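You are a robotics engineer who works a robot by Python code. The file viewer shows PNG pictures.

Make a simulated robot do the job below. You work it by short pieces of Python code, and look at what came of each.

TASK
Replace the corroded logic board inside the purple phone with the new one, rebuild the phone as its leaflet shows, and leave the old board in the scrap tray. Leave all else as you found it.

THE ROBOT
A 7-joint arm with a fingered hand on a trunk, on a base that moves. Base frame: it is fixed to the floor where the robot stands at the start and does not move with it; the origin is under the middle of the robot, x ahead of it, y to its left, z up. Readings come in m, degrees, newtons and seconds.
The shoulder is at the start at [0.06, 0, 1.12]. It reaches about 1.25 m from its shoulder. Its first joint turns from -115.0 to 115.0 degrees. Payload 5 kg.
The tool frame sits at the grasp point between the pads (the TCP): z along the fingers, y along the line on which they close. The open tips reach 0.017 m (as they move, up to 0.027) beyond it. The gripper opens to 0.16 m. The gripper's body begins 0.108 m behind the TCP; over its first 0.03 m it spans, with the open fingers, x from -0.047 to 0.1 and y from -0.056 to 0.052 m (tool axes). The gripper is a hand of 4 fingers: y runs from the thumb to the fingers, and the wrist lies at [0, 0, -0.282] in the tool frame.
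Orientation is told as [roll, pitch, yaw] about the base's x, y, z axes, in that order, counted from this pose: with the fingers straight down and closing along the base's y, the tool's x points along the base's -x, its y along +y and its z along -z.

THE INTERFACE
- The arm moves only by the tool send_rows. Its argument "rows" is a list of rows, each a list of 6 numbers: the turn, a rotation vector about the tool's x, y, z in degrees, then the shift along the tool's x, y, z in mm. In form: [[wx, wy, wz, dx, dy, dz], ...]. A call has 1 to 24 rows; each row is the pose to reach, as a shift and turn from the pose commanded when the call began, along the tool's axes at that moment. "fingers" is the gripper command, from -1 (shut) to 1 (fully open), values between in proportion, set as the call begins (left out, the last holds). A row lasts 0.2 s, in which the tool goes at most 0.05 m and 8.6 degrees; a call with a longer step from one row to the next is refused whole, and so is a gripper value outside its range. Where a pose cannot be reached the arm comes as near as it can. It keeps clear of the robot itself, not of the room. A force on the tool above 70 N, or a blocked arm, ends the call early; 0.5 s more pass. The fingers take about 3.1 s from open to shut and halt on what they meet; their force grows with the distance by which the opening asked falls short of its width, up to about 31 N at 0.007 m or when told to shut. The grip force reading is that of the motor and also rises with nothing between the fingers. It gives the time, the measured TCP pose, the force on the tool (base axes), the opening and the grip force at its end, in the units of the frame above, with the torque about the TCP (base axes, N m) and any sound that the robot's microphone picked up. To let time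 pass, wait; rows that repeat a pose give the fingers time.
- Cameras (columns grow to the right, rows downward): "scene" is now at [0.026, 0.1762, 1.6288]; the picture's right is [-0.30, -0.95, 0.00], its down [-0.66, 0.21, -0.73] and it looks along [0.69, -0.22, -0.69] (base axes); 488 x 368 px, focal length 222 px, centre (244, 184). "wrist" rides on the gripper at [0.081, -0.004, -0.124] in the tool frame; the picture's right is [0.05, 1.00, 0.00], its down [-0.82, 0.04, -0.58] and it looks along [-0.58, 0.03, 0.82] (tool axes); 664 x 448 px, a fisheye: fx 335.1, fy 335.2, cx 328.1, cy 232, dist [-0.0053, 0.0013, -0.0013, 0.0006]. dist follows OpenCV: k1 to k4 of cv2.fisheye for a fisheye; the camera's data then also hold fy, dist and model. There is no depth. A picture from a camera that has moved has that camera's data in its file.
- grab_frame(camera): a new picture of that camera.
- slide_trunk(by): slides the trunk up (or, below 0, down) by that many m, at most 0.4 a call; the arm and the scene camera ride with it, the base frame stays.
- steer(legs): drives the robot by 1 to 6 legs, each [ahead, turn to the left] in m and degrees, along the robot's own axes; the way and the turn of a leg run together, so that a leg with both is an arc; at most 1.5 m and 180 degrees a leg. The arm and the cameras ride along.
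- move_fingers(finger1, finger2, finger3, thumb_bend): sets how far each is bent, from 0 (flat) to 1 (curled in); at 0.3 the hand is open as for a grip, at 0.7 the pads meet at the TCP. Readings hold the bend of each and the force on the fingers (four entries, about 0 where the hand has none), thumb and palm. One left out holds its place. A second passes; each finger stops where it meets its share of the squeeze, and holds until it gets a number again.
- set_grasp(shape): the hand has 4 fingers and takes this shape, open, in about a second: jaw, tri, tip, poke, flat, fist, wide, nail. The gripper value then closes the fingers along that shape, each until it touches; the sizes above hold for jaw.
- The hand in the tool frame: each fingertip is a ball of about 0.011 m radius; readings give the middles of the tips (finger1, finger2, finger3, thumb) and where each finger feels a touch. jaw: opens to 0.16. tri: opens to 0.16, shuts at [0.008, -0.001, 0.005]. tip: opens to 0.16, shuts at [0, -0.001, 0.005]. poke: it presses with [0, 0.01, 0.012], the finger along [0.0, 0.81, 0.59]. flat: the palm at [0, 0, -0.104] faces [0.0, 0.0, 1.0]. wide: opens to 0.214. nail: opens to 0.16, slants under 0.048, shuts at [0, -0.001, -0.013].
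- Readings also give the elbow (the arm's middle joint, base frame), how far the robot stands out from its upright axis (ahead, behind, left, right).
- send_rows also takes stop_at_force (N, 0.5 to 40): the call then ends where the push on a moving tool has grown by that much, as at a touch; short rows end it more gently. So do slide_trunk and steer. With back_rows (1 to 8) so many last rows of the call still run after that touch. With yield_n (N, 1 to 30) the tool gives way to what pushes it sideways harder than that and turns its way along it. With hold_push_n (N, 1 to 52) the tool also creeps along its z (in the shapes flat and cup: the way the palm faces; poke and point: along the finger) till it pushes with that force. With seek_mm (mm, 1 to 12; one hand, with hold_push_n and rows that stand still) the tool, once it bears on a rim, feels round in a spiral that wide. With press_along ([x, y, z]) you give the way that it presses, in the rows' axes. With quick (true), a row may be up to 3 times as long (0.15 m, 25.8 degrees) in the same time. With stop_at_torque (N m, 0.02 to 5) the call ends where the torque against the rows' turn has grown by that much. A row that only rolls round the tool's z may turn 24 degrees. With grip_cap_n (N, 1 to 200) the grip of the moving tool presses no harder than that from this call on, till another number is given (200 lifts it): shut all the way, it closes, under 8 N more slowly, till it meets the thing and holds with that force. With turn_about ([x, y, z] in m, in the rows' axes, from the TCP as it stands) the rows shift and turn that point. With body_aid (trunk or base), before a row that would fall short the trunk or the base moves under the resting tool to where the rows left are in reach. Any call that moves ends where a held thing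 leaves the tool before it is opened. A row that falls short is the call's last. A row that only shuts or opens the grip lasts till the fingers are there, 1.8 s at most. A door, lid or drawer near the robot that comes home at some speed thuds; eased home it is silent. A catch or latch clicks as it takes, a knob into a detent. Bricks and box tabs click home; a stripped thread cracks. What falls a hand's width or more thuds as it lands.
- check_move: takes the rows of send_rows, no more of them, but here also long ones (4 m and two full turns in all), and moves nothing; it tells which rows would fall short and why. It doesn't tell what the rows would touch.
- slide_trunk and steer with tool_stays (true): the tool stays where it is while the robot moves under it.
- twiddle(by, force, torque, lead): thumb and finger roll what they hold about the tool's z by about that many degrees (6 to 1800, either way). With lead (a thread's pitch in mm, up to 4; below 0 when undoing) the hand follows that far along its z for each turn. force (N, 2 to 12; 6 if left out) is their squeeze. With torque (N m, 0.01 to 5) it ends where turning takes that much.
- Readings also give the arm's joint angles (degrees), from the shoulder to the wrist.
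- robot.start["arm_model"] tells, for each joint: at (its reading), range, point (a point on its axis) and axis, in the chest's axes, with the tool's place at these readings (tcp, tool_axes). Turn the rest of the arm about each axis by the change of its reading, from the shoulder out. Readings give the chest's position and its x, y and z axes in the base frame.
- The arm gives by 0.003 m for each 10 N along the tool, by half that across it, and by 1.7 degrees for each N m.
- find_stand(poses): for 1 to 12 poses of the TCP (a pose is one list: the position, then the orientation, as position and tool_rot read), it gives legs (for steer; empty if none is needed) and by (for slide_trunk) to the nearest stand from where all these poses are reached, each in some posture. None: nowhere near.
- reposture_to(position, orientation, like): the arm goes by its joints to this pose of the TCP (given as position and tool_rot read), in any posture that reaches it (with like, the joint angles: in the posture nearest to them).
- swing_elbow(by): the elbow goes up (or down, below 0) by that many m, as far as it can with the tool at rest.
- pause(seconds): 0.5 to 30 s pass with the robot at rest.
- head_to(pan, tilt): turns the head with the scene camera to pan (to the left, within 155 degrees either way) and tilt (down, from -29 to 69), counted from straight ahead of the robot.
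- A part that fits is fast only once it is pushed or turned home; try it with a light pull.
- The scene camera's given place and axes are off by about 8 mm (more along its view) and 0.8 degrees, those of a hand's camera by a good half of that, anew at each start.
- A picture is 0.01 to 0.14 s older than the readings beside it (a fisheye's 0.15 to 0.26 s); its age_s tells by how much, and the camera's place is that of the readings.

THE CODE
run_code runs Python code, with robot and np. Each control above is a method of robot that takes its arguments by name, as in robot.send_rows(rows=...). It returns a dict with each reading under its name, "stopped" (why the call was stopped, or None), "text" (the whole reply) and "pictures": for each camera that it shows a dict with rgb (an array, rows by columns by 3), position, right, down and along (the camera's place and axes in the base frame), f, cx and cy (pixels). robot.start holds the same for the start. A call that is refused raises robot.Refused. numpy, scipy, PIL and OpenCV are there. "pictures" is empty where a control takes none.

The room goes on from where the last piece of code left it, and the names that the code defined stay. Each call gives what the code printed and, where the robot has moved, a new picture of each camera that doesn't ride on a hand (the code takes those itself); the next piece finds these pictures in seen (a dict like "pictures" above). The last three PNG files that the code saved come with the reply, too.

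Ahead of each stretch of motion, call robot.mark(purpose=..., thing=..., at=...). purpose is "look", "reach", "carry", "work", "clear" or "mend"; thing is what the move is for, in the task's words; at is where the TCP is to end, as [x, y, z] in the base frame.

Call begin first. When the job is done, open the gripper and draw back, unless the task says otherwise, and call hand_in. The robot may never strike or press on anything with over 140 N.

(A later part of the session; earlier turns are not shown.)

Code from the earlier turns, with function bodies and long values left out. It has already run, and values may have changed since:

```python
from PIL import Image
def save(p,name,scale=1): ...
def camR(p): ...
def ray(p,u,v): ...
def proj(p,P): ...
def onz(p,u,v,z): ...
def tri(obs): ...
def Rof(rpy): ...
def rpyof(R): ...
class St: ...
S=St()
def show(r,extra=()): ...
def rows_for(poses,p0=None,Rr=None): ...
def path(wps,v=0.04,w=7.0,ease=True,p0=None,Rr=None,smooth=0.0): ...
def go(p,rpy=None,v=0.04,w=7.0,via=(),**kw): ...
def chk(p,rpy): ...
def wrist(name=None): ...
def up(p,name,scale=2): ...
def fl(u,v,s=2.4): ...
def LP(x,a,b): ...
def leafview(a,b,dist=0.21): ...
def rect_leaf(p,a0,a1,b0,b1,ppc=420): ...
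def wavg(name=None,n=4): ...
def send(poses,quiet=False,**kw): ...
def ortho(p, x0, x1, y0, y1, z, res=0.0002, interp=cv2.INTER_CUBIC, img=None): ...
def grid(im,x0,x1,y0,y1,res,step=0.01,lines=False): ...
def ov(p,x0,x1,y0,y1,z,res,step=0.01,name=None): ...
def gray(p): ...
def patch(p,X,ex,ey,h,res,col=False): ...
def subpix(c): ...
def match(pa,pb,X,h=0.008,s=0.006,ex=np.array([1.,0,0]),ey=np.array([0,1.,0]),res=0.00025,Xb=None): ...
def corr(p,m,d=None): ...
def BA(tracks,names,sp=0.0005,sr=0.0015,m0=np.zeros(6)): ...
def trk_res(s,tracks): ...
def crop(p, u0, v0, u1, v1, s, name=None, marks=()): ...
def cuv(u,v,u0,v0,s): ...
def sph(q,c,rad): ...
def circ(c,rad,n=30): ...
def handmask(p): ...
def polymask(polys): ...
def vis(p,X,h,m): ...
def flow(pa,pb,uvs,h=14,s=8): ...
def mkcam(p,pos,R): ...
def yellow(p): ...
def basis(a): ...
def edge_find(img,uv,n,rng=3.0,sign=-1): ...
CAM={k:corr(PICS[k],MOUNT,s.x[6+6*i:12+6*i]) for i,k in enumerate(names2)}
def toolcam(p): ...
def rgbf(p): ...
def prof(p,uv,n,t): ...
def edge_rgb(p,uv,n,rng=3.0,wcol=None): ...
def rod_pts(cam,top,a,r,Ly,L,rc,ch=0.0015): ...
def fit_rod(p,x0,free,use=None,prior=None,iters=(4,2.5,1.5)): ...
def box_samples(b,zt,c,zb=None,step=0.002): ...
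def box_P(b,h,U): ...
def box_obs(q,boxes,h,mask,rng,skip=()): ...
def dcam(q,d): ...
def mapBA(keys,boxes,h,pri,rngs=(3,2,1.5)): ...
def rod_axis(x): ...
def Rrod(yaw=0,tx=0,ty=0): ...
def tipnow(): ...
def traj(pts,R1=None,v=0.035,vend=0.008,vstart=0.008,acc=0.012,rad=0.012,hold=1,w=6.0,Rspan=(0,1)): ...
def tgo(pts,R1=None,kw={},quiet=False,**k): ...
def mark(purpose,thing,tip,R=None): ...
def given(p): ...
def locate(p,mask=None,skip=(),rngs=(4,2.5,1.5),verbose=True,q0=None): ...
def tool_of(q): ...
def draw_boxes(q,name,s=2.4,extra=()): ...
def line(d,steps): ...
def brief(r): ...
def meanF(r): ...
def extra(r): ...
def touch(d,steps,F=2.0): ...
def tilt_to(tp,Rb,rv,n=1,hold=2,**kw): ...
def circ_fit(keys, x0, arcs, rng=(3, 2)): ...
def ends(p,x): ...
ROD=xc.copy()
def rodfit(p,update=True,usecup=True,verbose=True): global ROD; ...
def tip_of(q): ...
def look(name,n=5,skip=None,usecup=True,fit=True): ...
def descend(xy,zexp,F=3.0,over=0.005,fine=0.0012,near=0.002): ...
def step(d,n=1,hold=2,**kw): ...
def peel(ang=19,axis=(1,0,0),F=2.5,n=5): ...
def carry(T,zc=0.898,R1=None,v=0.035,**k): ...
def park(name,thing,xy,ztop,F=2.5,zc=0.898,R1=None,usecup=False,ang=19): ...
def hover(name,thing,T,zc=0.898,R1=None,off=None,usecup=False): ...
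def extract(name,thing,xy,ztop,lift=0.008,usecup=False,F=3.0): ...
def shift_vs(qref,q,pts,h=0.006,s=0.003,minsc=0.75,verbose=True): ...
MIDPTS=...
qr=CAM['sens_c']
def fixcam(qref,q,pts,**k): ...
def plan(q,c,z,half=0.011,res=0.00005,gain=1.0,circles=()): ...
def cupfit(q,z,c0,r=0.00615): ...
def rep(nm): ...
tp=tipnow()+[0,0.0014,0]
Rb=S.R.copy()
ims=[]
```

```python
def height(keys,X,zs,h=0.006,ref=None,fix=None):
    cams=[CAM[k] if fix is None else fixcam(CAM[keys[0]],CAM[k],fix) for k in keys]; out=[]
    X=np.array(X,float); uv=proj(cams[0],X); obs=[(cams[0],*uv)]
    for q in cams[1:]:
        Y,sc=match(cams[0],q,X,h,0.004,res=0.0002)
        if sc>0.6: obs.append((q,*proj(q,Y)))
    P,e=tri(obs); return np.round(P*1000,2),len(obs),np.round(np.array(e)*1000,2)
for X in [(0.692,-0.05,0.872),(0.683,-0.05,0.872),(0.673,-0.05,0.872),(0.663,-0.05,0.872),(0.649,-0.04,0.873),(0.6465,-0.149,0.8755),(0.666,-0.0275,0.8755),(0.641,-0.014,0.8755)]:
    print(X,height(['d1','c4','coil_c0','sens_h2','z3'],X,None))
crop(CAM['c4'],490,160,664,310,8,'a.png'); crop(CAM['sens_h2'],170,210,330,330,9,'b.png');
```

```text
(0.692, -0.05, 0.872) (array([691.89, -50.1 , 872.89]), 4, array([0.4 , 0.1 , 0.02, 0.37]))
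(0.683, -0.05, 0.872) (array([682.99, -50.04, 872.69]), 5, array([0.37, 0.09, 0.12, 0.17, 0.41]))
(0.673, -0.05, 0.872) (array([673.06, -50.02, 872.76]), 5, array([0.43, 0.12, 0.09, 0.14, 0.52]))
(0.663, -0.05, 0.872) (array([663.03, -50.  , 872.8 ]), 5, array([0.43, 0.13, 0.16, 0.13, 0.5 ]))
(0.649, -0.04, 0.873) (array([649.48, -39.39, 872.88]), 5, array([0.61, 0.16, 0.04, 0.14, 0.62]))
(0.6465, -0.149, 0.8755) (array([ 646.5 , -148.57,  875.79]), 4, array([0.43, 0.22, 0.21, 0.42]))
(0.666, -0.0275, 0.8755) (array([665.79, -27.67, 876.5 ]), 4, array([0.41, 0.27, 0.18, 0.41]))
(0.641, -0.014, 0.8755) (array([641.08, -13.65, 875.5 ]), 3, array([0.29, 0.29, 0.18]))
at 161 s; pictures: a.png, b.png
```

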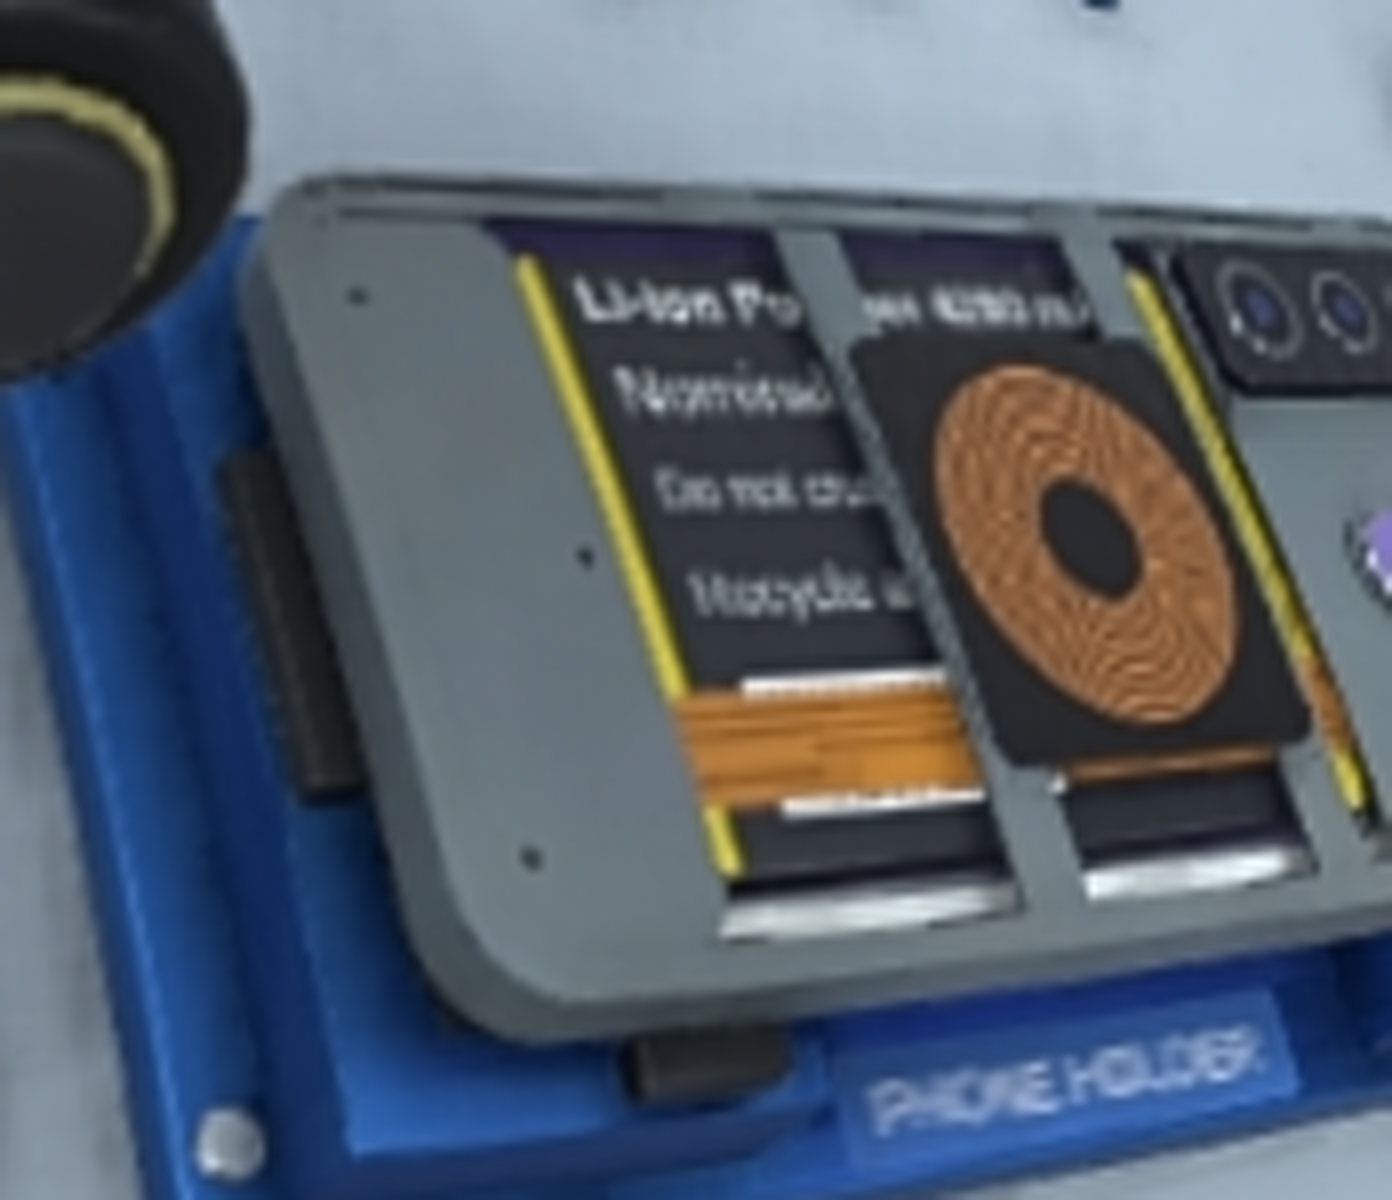

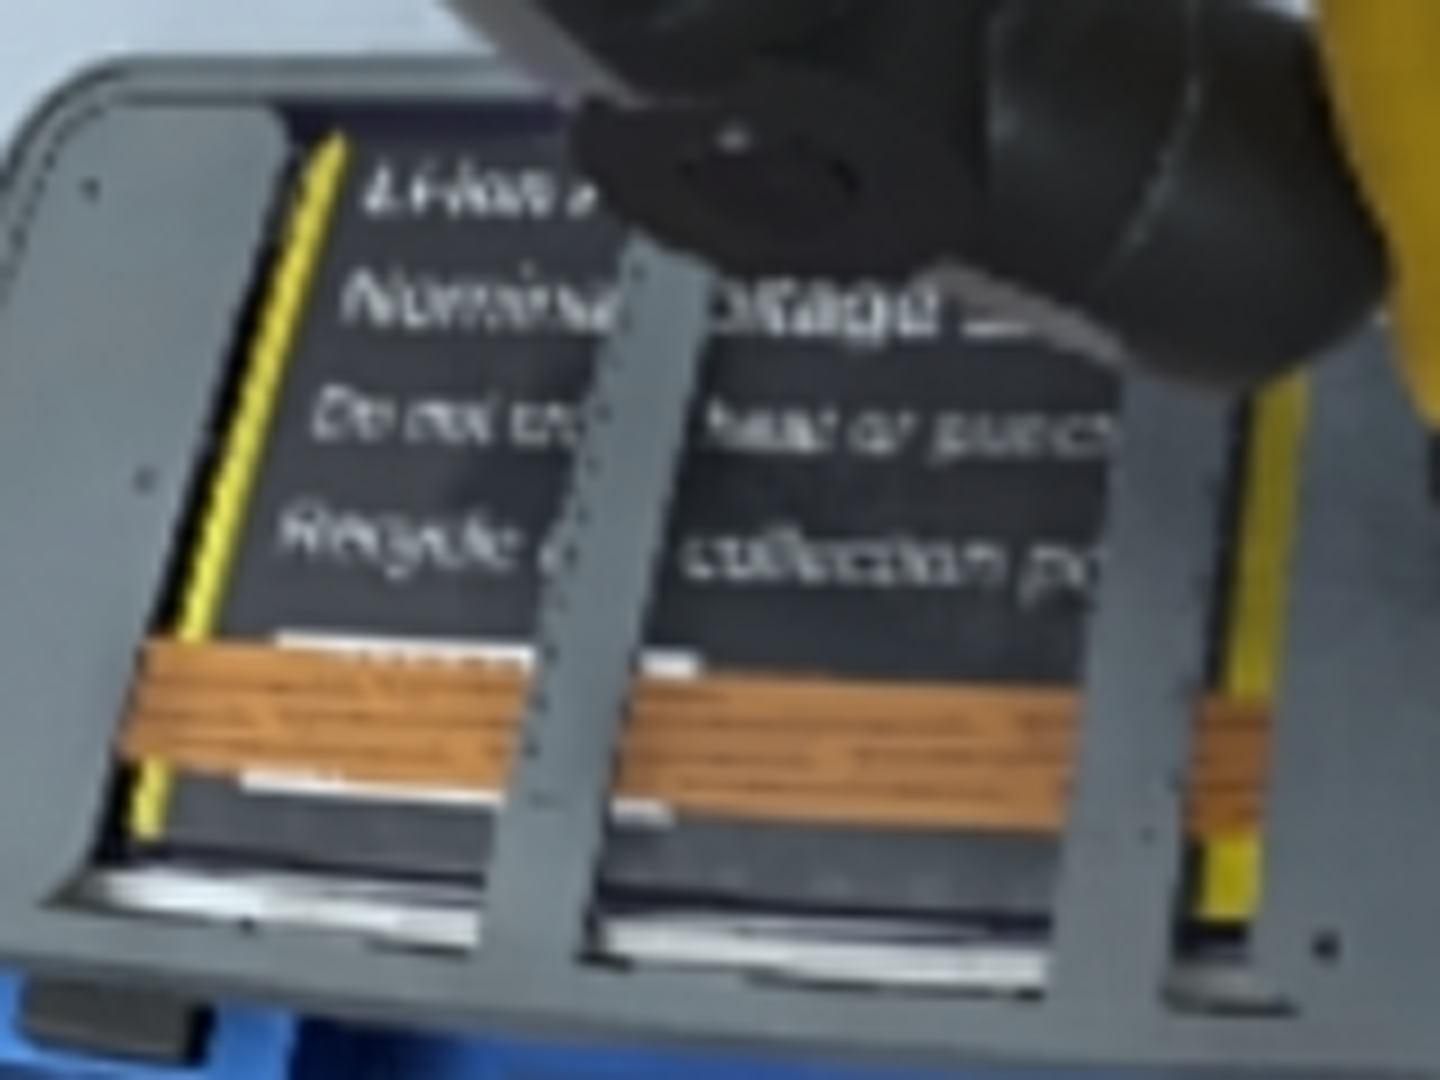

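```python
S.off=np.array([0.0007,0.0008,0.0005]); R1=Rrod()
robot.mark(purpose='mend',thing='the fingerprint sensor',at=list(map(float,np.array([0.676,-0.097,0.874])-R1@S.tip)))
carry([0.676,-0.0935,0.877],0.882,R1,hold=0,v=0.015,vend=0.003,vstart=0.003,acc=0.006)
r=descend((0.676,-0.0935),0.874,F=1.5,fine=0.0008,over=0.003)
q=look('h1',usecup=False); print(cupfit(q,q['tipw'][2],q['tipw']))
ims=[plan(q,(0.675,-0.098),0.8752,half=0.014,gain=1.6)]
r=step([0,-0.0052,0.0],4,2); q=look('h2',usecup=False); print(cupfit(q,q['tipw'][2],q['tipw']))
ims.append(plan(q,(0.675,-0.098),0.8752,half=0.014,gain=1.6))
Image.fromarray(np.hstack(ims)).save('a.png')
```

```text
descend: stopped in row 7:  of 8 tip [675.3 -94.3 873.3] F [-0.1, 0.2, 0.4] 31.5 []
rod tip [ 1.96 -1.48 34.4 ] pitch 1.46 roll -6.41 med 0.11 pinch x 1.21
loc n 232 med 0.153 d [-0.29 -2.42  1.31] [-0.07 -0.13  0.22]
h1 tip [675.21 -94.84 874.23] lean [-0.12 -0.42] off [-0.25 -0.32  1.24] ['touch: [-, [-0.0009, 0.007, 0.0044], -, [-0.0001, -0.0063, 0.0034]]']
[ 0.6754 -0.0942]
tip [675.5 -99.7 873. ] F [-0.39  3.37  0.62] Tq [0.16, 0.01, -0.01] grip 30.8 []
rod tip [ 1.98  0.11 34.93] pitch 2.08 roll -3.76 med 0.12 pinch x 0.90
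loc n 235 med 0.143 d [ 0.39 -1.43  0.96] [-0.19 -0.1   0.07]
h2 tip [675.46 -96.29 873.84] lean [-0.75  2.3 ] off [0.01 1.8  1.22] ['touch: [-, [-0.0012, 0.0069, 0.005], -, [-0.0007, -0.0062, 0.0028]]']
[ 0.6756 -0.0959]
at 166 s; pictures: scene, a.png
```

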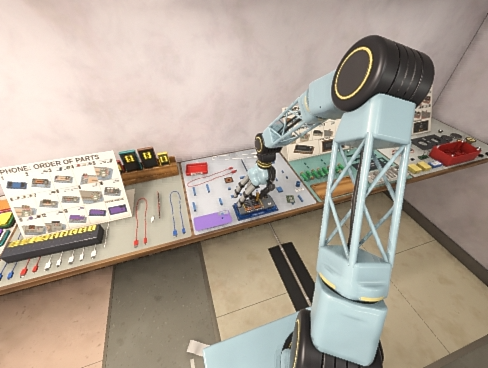

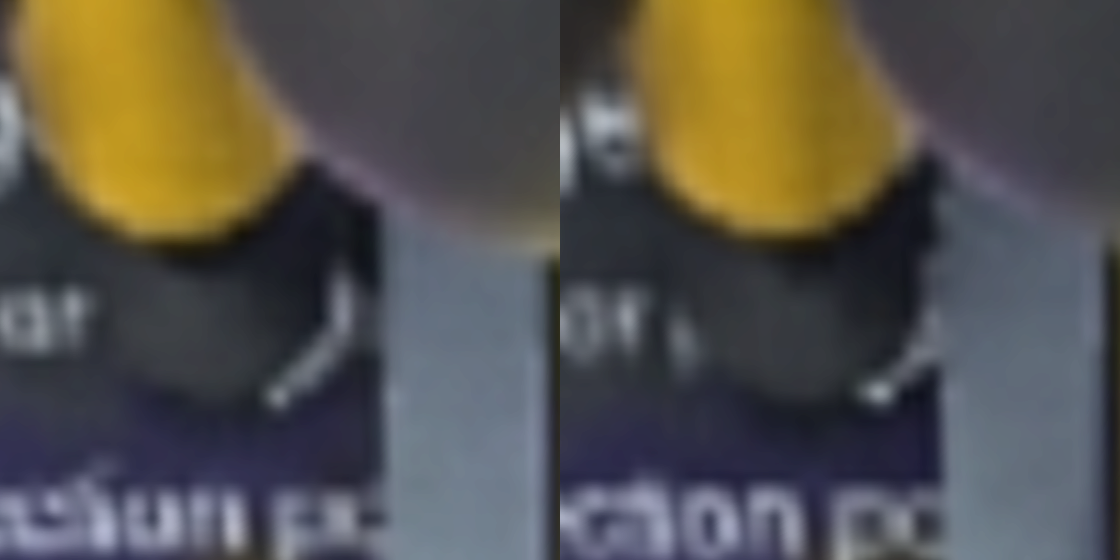

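```python
for dz in (0.002,0.002):
    r=step([0,0,-dz],1,2); q=look('h3',usecup=False); print(cupfit(q,q['tipw'][2],q['tipw']))
    ims.append(plan(q,(0.675,-0.098),0.8752,half=0.014,gain=1.6))
    if q['tipw'][1]<-0.0969: break
Image.fromarray(np.hstack(ims[1:])).save('a.png')
```

```text
tip [675.4 -98.1 870.6] F [-0.63  3.19  4.23] Tq [0.14, 0.01, 0.0] grip 30.8 []
rod tip [ 2.15  0.2  34.96] pitch 2.82 roll -3.84 med 0.10 pinch x 0.68
loc n 235 med 0.138 d [ 0.59 -1.53  0.88] [-0.16 -0.08  0.07]
h3 tip [675.6  -96.21 873.31] lean [-1.45  2.26] off [0.32 1.78 2.71] ['touch: [-, [-0.0013, 0.0068, 0.0057], -, [0.0002, -0.0057, 0.0027]]']
[ 0.6759 -0.0959]
tip [675.3 -98.  868.6] F [-0.13  2.81  7.99] Tq [0.15, -0.04, 0.01] grip 30.9 []
rod tip [ 2.03  0.31 34.87] pitch 2.44 roll -3.69 med 0.13 pinch x 0.76
loc n 236 med 0.133 d [-0.37 -1.42  0.4 ] [-0.06 -0.21  0.18]
h3 tip [675.54 -96.27 873.32] lean [-1.01  2.41] off [0.14 1.62 4.62] ['touch: [-, [-0.002, 0.007, 0.0048], -, [-0.0004, -0.0056, 0.0032]]']
[ 0.6763 -0.096 ]
at 167 s; pictures: scene, a.png
```

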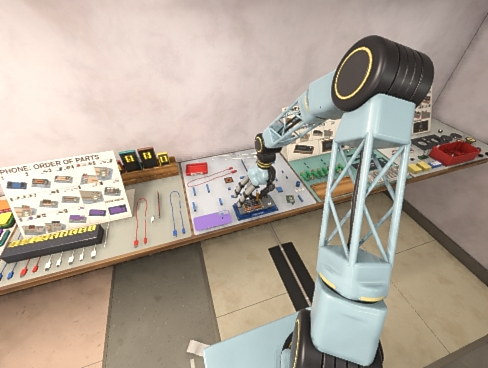

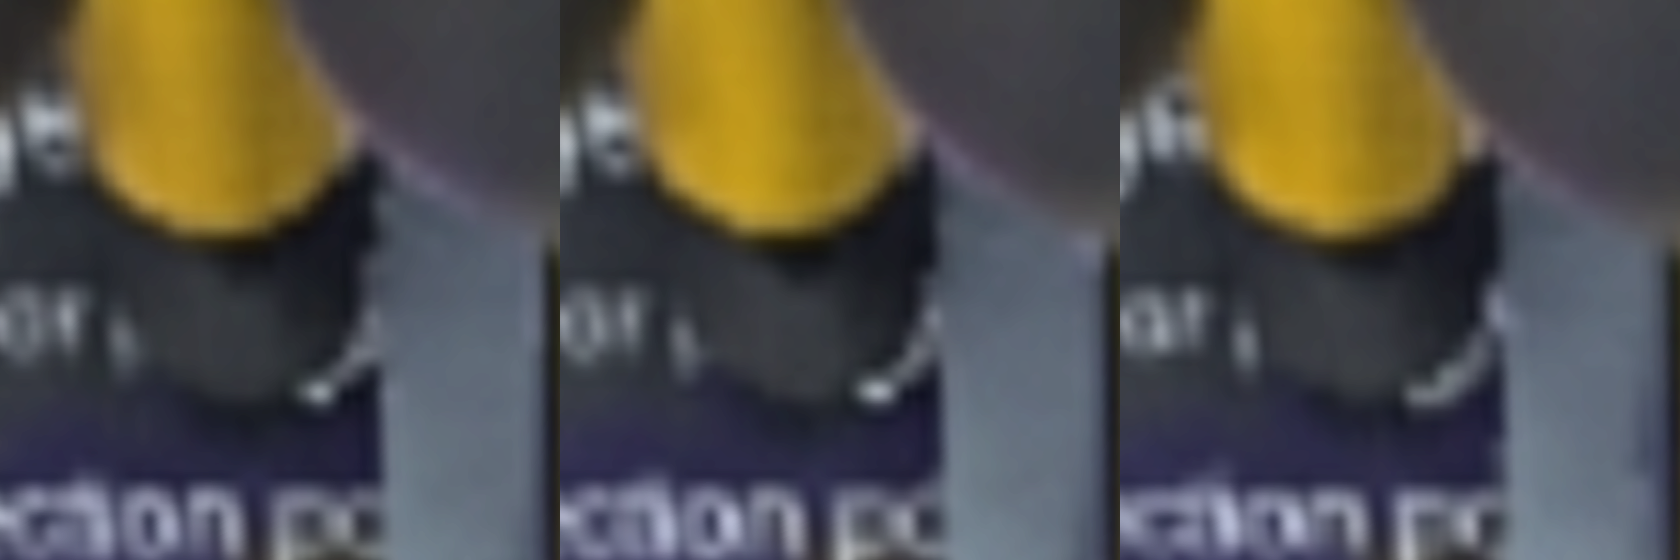

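```python
ims=[]
r=step([0,0,0.0045],2,2)
for i in range(3):
    r=step([0,0,0.0009],1,2); q=look('h4',usecup=False); ims.append(plan(q,(0.675,-0.098),0.8752,half=0.014,gain=1.6))
    if abs(meanF(r)[1])<1: break
Image.fromarray(np.hstack(ims)).save('a.png')
```

```text
tip [675.4 -97.9 873.2] F [ 0.09  3.48 -0.9 ] Tq [0.11, 0.03, -0.03] grip 30.8 []
tip [675.4 -97.9 874.1] F [ 0.27  3.09 -1.16] Tq [0.13, 0.0, 0.0] grip 31.1 []
rod tip [ 1.48  0.29 35.51] pitch 1.72 roll -3.46 med 0.12 pinch x 0.57
loc n 237 med 0.183 d [ 0.59 -2.53 -0.11] [-0.09 -0.11  0.26]
h4 tip [675.33 -96.35 874.07] lean [-0.37  2.64] off [-0.63  1.5   0.59] ['touch: [-, [-0.0009, 0.0077, 0.0047], -, [0.0001, -0.0057, 0.0031]]']
tip [676.  -97.9 874.4] F [ 0.11  0.72 -0.61] Tq [0.01, 0.0, -0.02] grip 30.7 []
rod tip [ 1.73 -0.94 35.22] pitch 2.03 roll -5.56 med 0.12 pinch x 0.66
loc n 239 med 0.171 d [-1.14 -0.85  0.32] [ 0.02 -0.06  0.18]
h4 tip [674.78 -99.24 876.12] lean [-0.66  0.45] off [-0.93 -0.15  1.58] ['touch: [-, [-0.0004, 0.0073, 0.0048], -, [-0.0004, -0.0059, 0.0033]]']
at 170 s; pictures: scene, a.png
```

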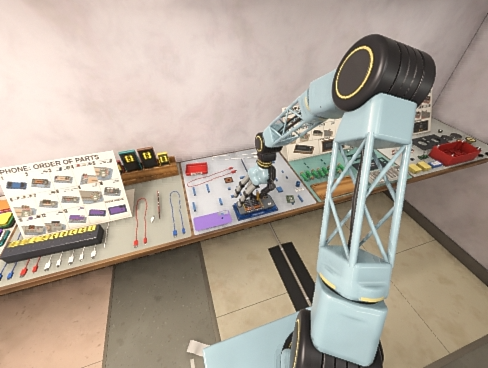

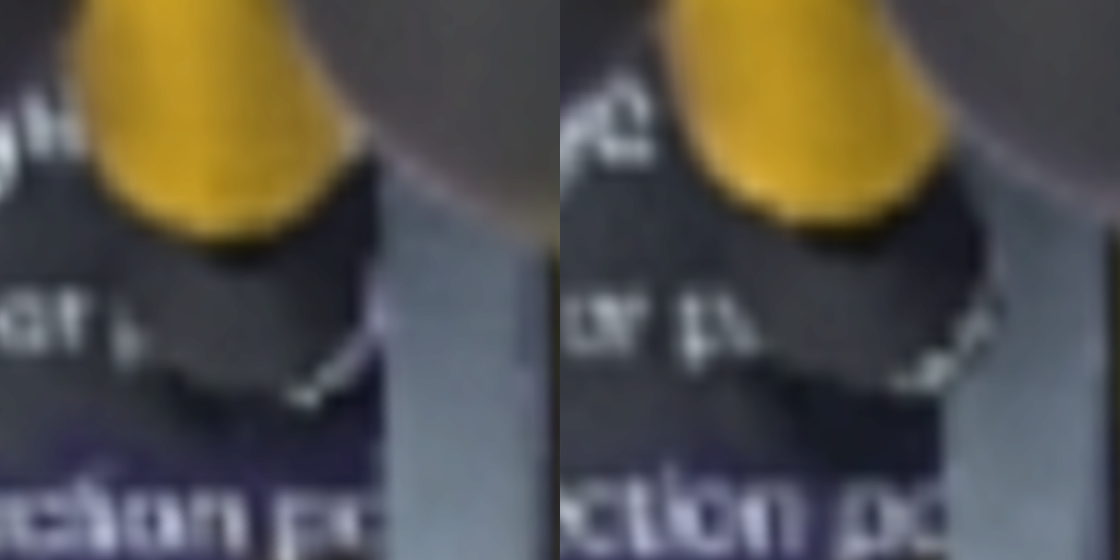

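```python
def cuperr(q,qr,z,pts,cr):
    q2=fixcam(qr,q,pts); return q2,(cupfit(q2,q2['tipw'][2] if z is None else z,q2['tipw'])-cr)
ROD[3]=0.025; S.ax=rod_axis(ROD)
S.off=np.array([-0.0003,0.0003,0.0008]); R1=Rrod()
robot.mark(purpose='mend',thing='the fingerprint sensor',at=list(map(float,qr['tipw']-R1@S.tip)))
carry([0.6632,-0.1312,0.8786],0.882,R1,hold=3,v=0.015,vend=0.003,vstart=0.003,acc=0.006)
q=look('k0',usecup=False); q2=fixcam(qr,q,MIDPTS); e=q2['tipw']-np.array([0.6633,-0.1312,0.876]); print(e*1000)
r=step([-e[0],-e[1],-0.0005],1,2)
r=step([0,0,-(e[2]-0.0005)-0.0012],2,2); ims=[]; rep('k1')
Image.fromarray(np.hstack(ims)).save('a.png')
```

```text
rod tip [ 1.71 -1.   35.19] pitch 1.96 roll -5.63 med 0.11 pinch x 0.68
loc n 159 med 0.228 d [ 1.23 -1.56  1.06] [-0.02  0.    0.24]
k0 tip [ 662.97 -130.49  880.09] lean [-0.81 -0.1 ] off [-0.55  1.08  2.27] ['touch: [-, [-0.0007, 0.0071, 0.0045], -, [0.0005, -0.0056, 0.0031]]']
[-0.3643  0.5309  4.0861]
tip [ 663.9 -132.1  877.3] F [-0.22  0.32 -0.42] Tq [0.01, 0.01, 0.03] grip 30.7 []
tip [ 663.9 -132.1  872.5] F [-0.08  0.21  4.02] Tq [-0.01, 0.04, 0.01] grip 31.4 []
rod tip [ 1.84 -0.71 35.12] pitch 2.40 roll -5.38 med 0.11 pinch x 0.57
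loc n 164 med 0.155 d [-0.42 -1.47  2.03] [ 0.06 -0.15  0.27]
k1 tip [ 663.65 -131.91  875.53] lean [-1.11  0.24] off [-0.1 -0.1  2.9] ['touch: [-, [-0.0008, 0.0069, 0.0043], -, [-0.0001, -0.0057, 0.0027]]']
   cup [ 0.456  -0.3561]
at 173 s; pictures: scene, a.png
```

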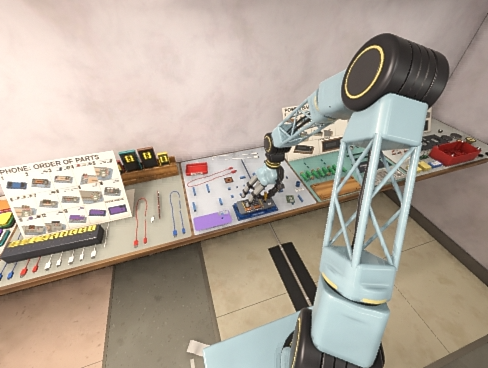

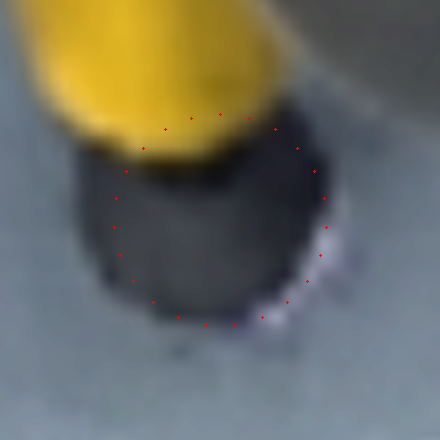

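```python
ims=[]
r=step([0.0012,0.0003,0.0006],1,2); rep('k2')
for i in range(5):
    r=step([0.0013,0,0],1,2); rep('k%d'%(i+3))
    if abs(meanF(r)[0])>9 or extra(r) or abs(np.degrees(ROD[3]))>9: break
while len(ims)<6: ims.append(ims[0]*0)
Image.fromarray(np.vstack([np.hstack(ims[i:i+3]) for i in (0,3)])).save('a.png')
```

```text
tip [ 665.  -131.5  873.2] F [-1.01 -0.29  3.12] Tq [0.01, 0.06, 0.0] grip 30.7 []
rod tip [ 2.61 -1.15 34.76] pitch 3.47 roll -6.06 med 0.09 pinch x 0.80
loc n 161 med 0.173 d [ 1.48 -1.58  1.87] [-0.09 -0.08  0.19]
k2 tip [ 663.91 -131.46  876.19] lean [-2.31 -0.53] off [-0.26  0.53  2.67] ['touch: [-, [-0.0007, 0.0069, 0.0034], -, [-0.0004, -0.0064, 0.0032]]']
   cup [ 0.656  -0.0768]
tip [ 665.5 -132.   873.5] F [-1.48  0.39  2.8 ] Tq [0.03, 0.08, -0.02] grip 31.6 []
rod tip [ 3.18 -1.09 34.75] pitch 4.31 roll -5.94 med 0.10 pinch x 0.94
loc n 163 med 0.176 d [-0.16 -1.62  1.61] [ 0.   -0.16  0.31]
k3 tip [ 663.8  -131.54  876.08] lean [-3.13 -0.44] off [-1.1   0.39  2.55] ['touch: [-, [-0.0011, 0.0073, 0.0056], -, [0.0002, -0.0061, 0.0032]]']
   cup [ 0.7371 -0.014 ]
tip [ 666.2 -131.9  873.5] F [-2.58 -0.54  3.2 ] Tq [0.0, 0.1, 0.02] grip 31.0 []
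rod tip [ 4.97 -1.11 34.13] pitch 7.07 roll -6.09 med 0.17 pinch x 1.38
loc n 165 med 0.129 d [ 0.13 -2.98  1.21] [ 0.01 -0.02  0.31]
k4 tip [ 663.89 -131.68  876.69] lean [-5.9  -0.49] off [-0.5   0.33  2.59] ['touch: [-, [-0.0009, 0.0069, 0.0057], -, [0.0004, -0.0059, 0.0035]]']
   cup [1.0255 0.1043]
tip [ 665.7 -132.   874.1] F [-3.8   0.01  3.  ] Tq [0.0, 0.11, 0.0] grip 30.8 []
rod tip [ 6.13 -0.75 33.8 ] pitch 8.71 roll -5.57 med 0.18 pinch x 1.75
loc n 166 med 0.211 d [-0.64 -2.28  0.06] [ 0.   -0.24  0.36]
k5 tip [ 663.59 -131.73  876.6 ] lean [-7.42 -0.05] off [-0.93 -0.05  2.16] ['touch: [-, [-0.0019, 0.0078, 0.005], -, [0.0004, -0.0058, 0.0029]]']
   cup [1.1932 0.1196]
tip [ 665.8 -131.7  874.4] F [-3.6  -0.68  3.11] Tq [-0.02, 0.17, 0.04] grip 31.2 []
rod tip [ 7.18 -0.9  33.48] pitch 10.72 roll -5.84 med 0.18 pinch x 1.86
loc n 170 med 0.172 d [-0.04 -2.99  0.39] [ 0.17 -0.14  0.36]
k6 tip [ 663.72 -131.74  877.23] lean [-9.48 -0.18] off [-1.04  0.11  2.52] ['touch: [-, [-0.0006, 0.0068, 0.0055], -, [0.0007, -0.006, 0.0028]]']
   cup [1.4447 0.3248]
at 177 s; pictures: scene, a.png
```

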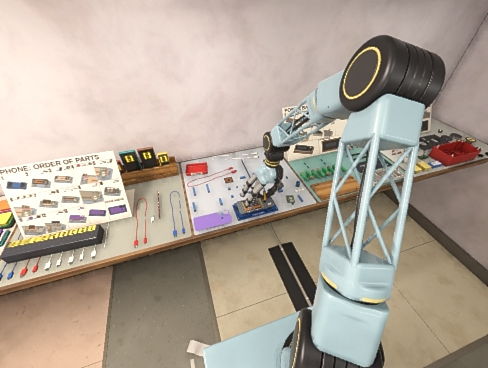

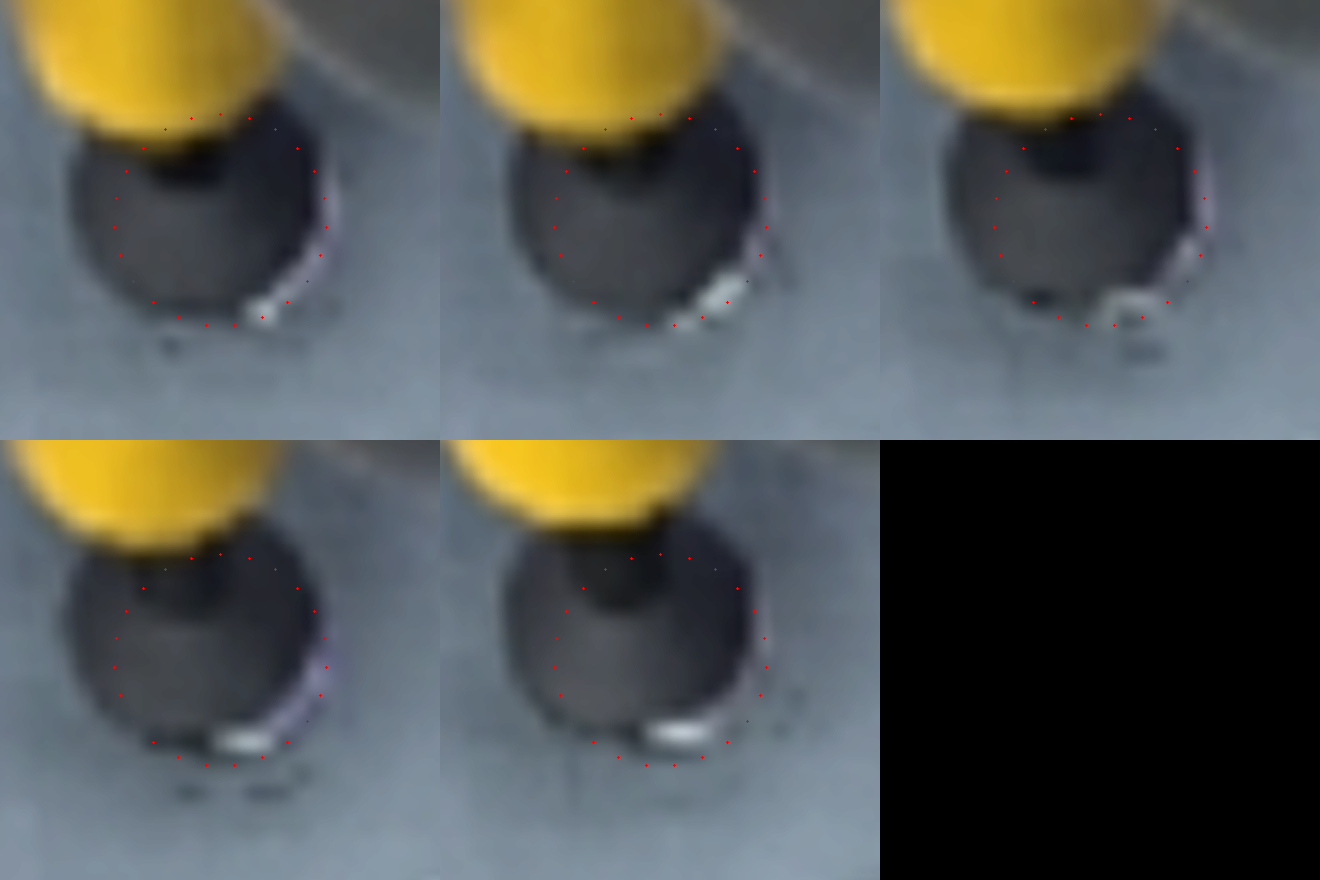

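```python
r=step([-0.002,0,0],1,0)
S.Rsave=S.R.copy()
r=peel(22,axis=(0,1,0),F=2.5,n=5)
q=look('k7',usecup=False); ims=[crop(q,300,235,380,305,8)]
r=step([0,0,0.007],3,2)
q=look('k8',usecup=False); ims.append(crop(q,300,235,380,305,8))
Image.fromarray(np.hstack(ims)).save('a.png')
```

```text
tip [ 662.8 -131.9  874.7] F [-2.   -0.3   3.32] Tq [-0.05, 0.05, -0.04] grip 30.8 []
peel: tip [ 663.7 -132.1  878.7] F [0.6, 0.0, 5.1] Tq [0.04, 0.04, 0.02] grip 31.2 []
rod tip [ 5.63 -0.77 32.97] pitch 7.05 roll -5.62 med 0.22 pinch x 2.19
loc n 141 med 0.219 d [-0.76 -2.27 -0.95] [-0.02 -0.21  0.32]
k7 tip [ 664.19 -131.19  879.51] lean [-26.44  -0.09] off [-1.13  0.85  0.9 ] ['touch: [-, [-0.0006, 0.0067, 0.0037], -, [0.0001, -0.006, 0.0033]]']
tip [ 665.3 -132.   885.6] F [-0.01  0.11 -0.05] Tq [-0.02, 0.0, 0.01] grip 30.5 []
rod tip [ 3.02 -0.99 33.29] pitch 2.26 roll -5.67 med 0.14 pinch x 1.90
loc n 146 med 0.176 d [-0.92 -1.55 -0.41] [ 0.11 -0.23  0.4 ]
k8 tip [ 665.91 -132.7   884.44] lean [-22.1  -0.2] off [-1.74 -0.48  0.07] ['touch: [-, [-0.0012, 0.007, 0.0039], -, [0.0001, -0.0061, 0.0032]]']
at 180 s; pictures: scene, a.png
```

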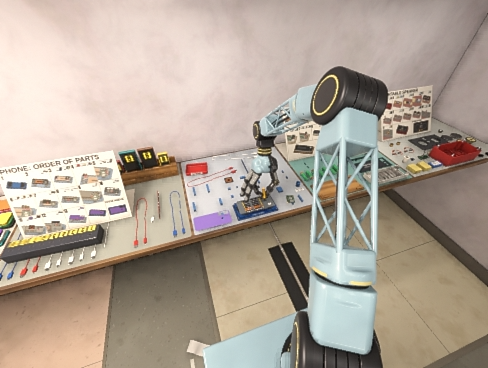

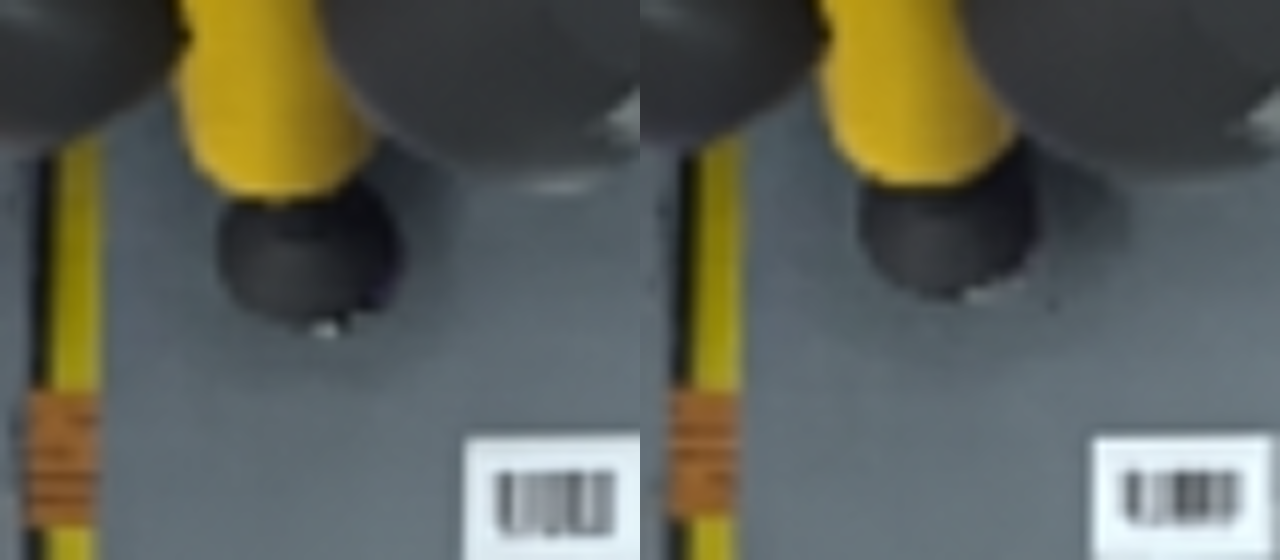

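```python
S.off=np.array([-0.0012,-0.0003,0.0005]); R1=Rrod(tx=16.5)
robot.mark(purpose='mend',thing='the fingerprint sensor',at=list(map(float,np.array([0.798,-0.04,0.847])-R1@S.tip)))
carry([0.798,-0.04,0.853],0.895,R1,hold=0)
r=descend((0.798,-0.04),0.8468,F=2.0)
q=look('p0',usecup=False); ims=[crop(q,305,235,375,295,7)]
for dz in (0.005,0.005,0.004,0.003,0.003):
    r=step([0,0,-dz],2,2); q=look('p1',usecup=False); ims.append(crop(q,305,235,375,295,7)); print(r['finger forces'],r['fingertips'][1],r['fingertips'][3])
    if extra(r) or meanF(r)[2]>38 or S.tip[2]<0.029: break
while len(ims)<6: ims.append(ims[0]*0)
Image.fromarray(np.vstack([np.hstack(ims[i:i+3]) for i in (0,3)])).save('a.png')
```

```text
descend: stopped in row 5:  of 8 tip [799.2 -39.7 845.9] F [-1.0, -0.1, 1.4] 31.3 []
rod tip [ 3.25 -1.18 33.21] pitch 2.97 roll -5.88 med 0.12 pinch x 1.79
loc n 213 med 0.207 d [-0.79 -1.01  1.14] [-0.09 -0.2   0.2 ]
p0 tip [797.09 -38.77 847.71] lean [-0.68 16.21] off [-1.87  1.14  1.81] ['touch: [-, [-0.001, 0.0069, 0.0042], -, [0.0001, -0.0056, 0.0025]]']
tip [799.  -39.9 840.9] F [-0.04  0.76  8.98] Tq [0.07, -0.02, -0.01] grip 31.2 []
rod tip [ 3.1  -0.14 33.28] pitch 3.27 roll -4.82 med 0.13 pinch x 1.49
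loc n 213 med 0.179 d [-0.47 -2.06  1.75] [-0.05 -0.14  0.14]
p1 tip [797.36 -38.13 846.77] lean [-0.91 17.29] off [-1.75  0.79  5.53] ['touch: [-, [-0.0016, 0.0078, 0.0046], -, [-0.0007, -0.0051, 0.0032]]']
[0.1, 31.0, 0.1, 0.0, 27.2, 0.1] [-0.0001, 0.0143, 0.0049] [-0.0004, -0.0152, 0.0019]
tip [799.1 -38.9 836.2] F [-0.45  0.47 18.15] Tq [0.14, 0.0, -0.01] grip 31.1 []
rod tip [ 2.62  0.44 33.32] pitch 3.26 roll -4.40 med 0.10 pinch x 1.01
loc n 220 med 0.185 d [-1.34 -0.43  0.63] [-0.19  0.06  0.15]
p1 tip [797.71 -38.   845.92] lean [-0.71 17.8 ] off [-1.89  0.37  9.49] ['touch: [-, [-0.0013, 0.0066, 0.0035], -, [-0.0013, -0.0051, 0.0023]]']
[0.0, 35.1, 0.1, 0.0, 28.9, 0.1] [-0.0001, 0.0143, 0.0049] [-0.0007, -0.014, 0.0021]
tip [799.6 -38.4 832.4] F [-1.14 -0.8  23.06] Tq [0.18, 0.03, -0.01] grip 31.1 []
rod tip [ 3.25  1.49 32.92] pitch 4.89 roll -3.38 med 0.13 pinch x 0.86
loc n 221 med 0.195 d [-1.32  0.16  1.79] [-0.14 -0.24  0.14]
p1 tip [797.98 -37.69 845.6 ] lean [-2.28 18.81] off [-0.97 -0.15 12.42] ['touch: [-, [-0.0004, 0.0079, 0.0046], -, [-0.0006, -0.0053, 0.0015]]']
[0.0, 36.7, 0.0, 0.0, 29.6, 0.1] [0.0002, 0.0139, 0.0045] [-0.0007, -0.014, 0.0021]
tip [798.9 -37.5 830.2] F [-1.07 -2.17 27.75] Tq [0.23, 0.01, -0.01] grip 30.7 []
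rod tip [ 4.18  2.3  31.23] pitch 5.90 roll -3.25 med 0.20 pinch x 1.48
loc n 221 med 0.163 d [-0.02 -0.76  1.89] [-0.15 -0.04  0.12]
p1 tip [797.52 -37.72 846.32] lean [-3.25 18.92] off [-0.43 -0.31 14.32] ['touch: [-, [-0.0013, 0.0086, 0.0043], -, [-0.0007, -0.0036, 0.0016]]']
[0.0, 37.8, 0.1, 0.0, 30.4, 0.1] [0.0002, 0.0139, 0.0045] [-0.0002, -0.0133, 0.001]
tip [797.9 -37.4 829. ] F [-1.31  0.21 21.25] Tq [0.14, -0.04, 0.01] grip 31.0 []
rod tip [-0.07  3.48 30.95] pitch 5.75 roll -6.72 med 0.05 pinch x -2.67
loc n 216 med 0.17 d [ 0.61 -0.42 -0.87] [-0.14  0.01  0.11]
p1 tip [800.88 -35.67 840.18] lean [-3.19 15.69] off [-1.3   0.81 10.31] ['touch: [-, [-0.0033, 0.0108, 0.0051], -, [-0.0023, -0.0012, 0.0009]]']
[0.0, 33.1, 0.0, 0.0, 28.0, 0.1] [-0.0006, 0.0168, 0.0057] [0.0002, -0.0092, -0.0012]
at 188 s; pictures: scene, a.png
```

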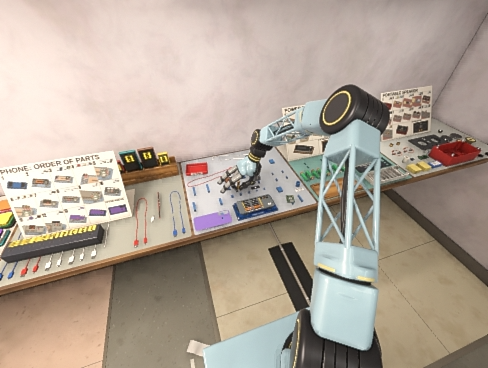

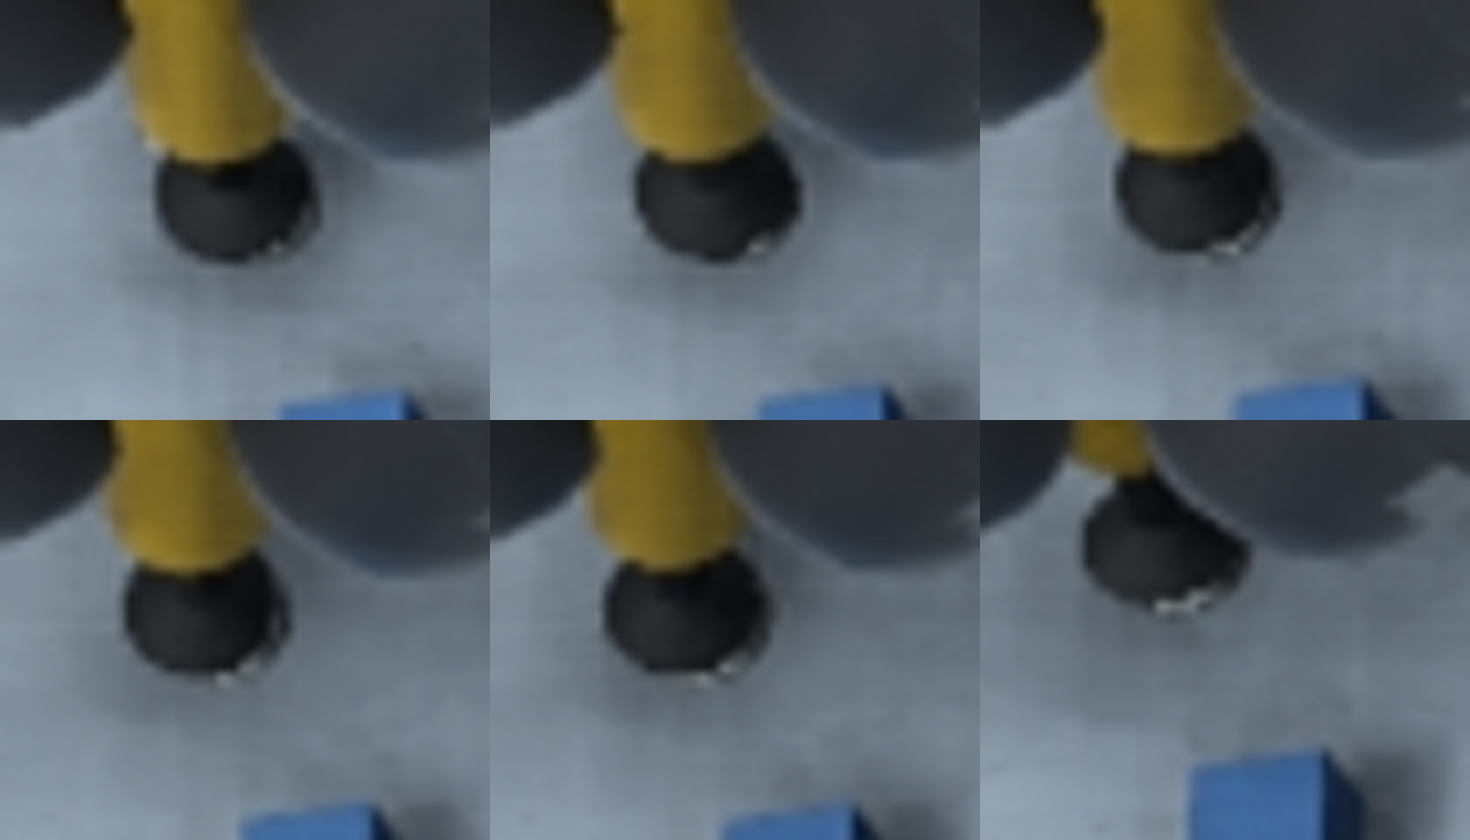

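```python
a=crop(CAM['p1'],280,150,410,300,5.5)
r=step([0,0,0.008],3,2); p=wavg('p2',5); b=crop(p,280,150,410,300,5.5); brief(r); print(r['fingertips'],r['finger forces'])
Image.fromarray(np.hstack([a,b])).save('a.png')
```

```text
tip [802.2 -36.5 837.9] F [-0.63  0.97  7.6 ] Tq [0.04, -0.02, 0.01] grip 30.7 []
stopped None pos [0.8028, -0.0498, 0.8692] F [-2.4, 0.9, 8.1] Tq [0.04, -0.02, 0.01] w 0.0125 ['mean force: [-0.63, 0.97, 7.88]', 'touch: [-, [-0.0024, 0.0096, 0.0061], -, [-0.0036, -0.0014, 0.001]]']
[[0.0297, 0.0939, 0.0052], [0.0003, 0.0174, 0.0056], [-0.0303, 0.0936, 0.0053], [0.0001, -0.0103, 0.0002]] [0.0, 27.6, 0.0, 0.0, 25.2, 0.0]
at 189 s; pictures: scene, a.png
```

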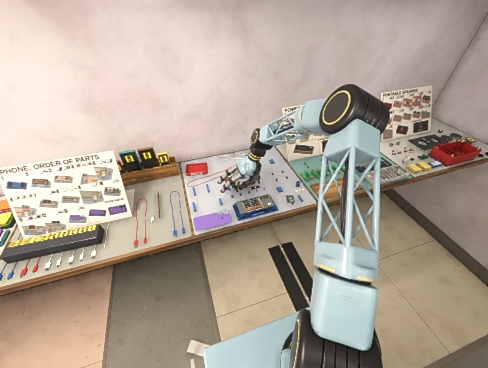

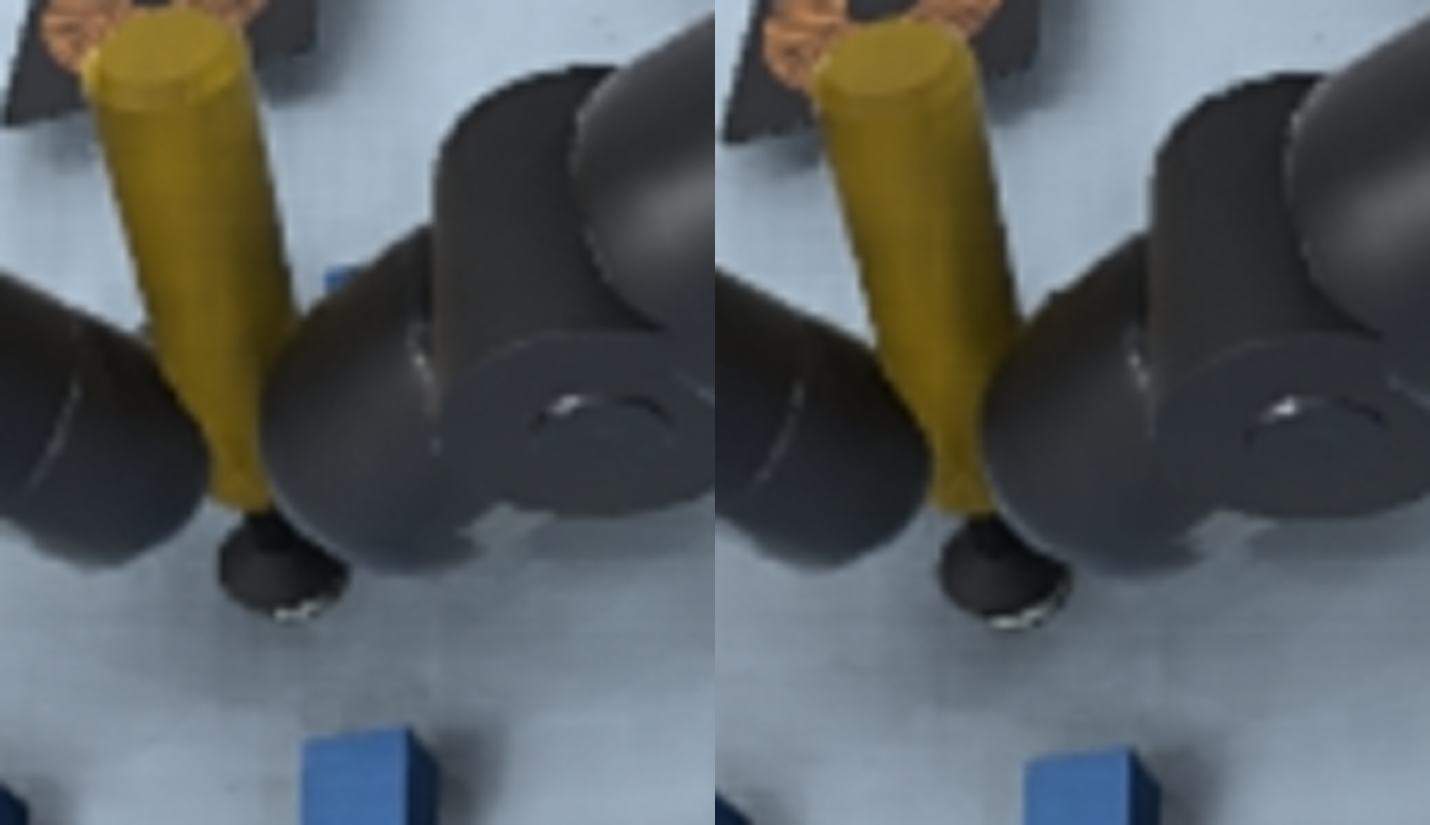

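```python
r=step([0,0,0.010],4,2); p=wavg('p3',5); b=crop(p,280,150,410,300,5.5); brief(r); print(r['fingertips'],r['finger forces'])
tc=toolcam(p)
Image.fromarray(b).save('a.png')
```

```text
tip [802.2 -36.5 847.9] F [-0.39  0.05 -0.37] Tq [-0.02, -0.02, 0.01] grip 13.9 []
stopped None pos [0.8, -0.0495, 0.8751] F [0.7, 0.6, -0.2] Tq [-0.02, -0.02, 0.01] w 0.0095 ['mean force: [-0.39, 0.05, -0.09]', 'touch: [-, [-0.0028, 0.0079, 0.0056], -, [-0.0031, -0.0032, 0.0033]]']
[[0.0299, 0.0929, 0.0055], [-0.0001, 0.0148, 0.0074], [-0.0291, 0.0933, 0.0056], [0.0004, -0.0129, 0.0015]] [0.0, 10.0, 0.0, 0.1, 10.6, 0.0]
at 191 s; pictures: scene, a.png
```

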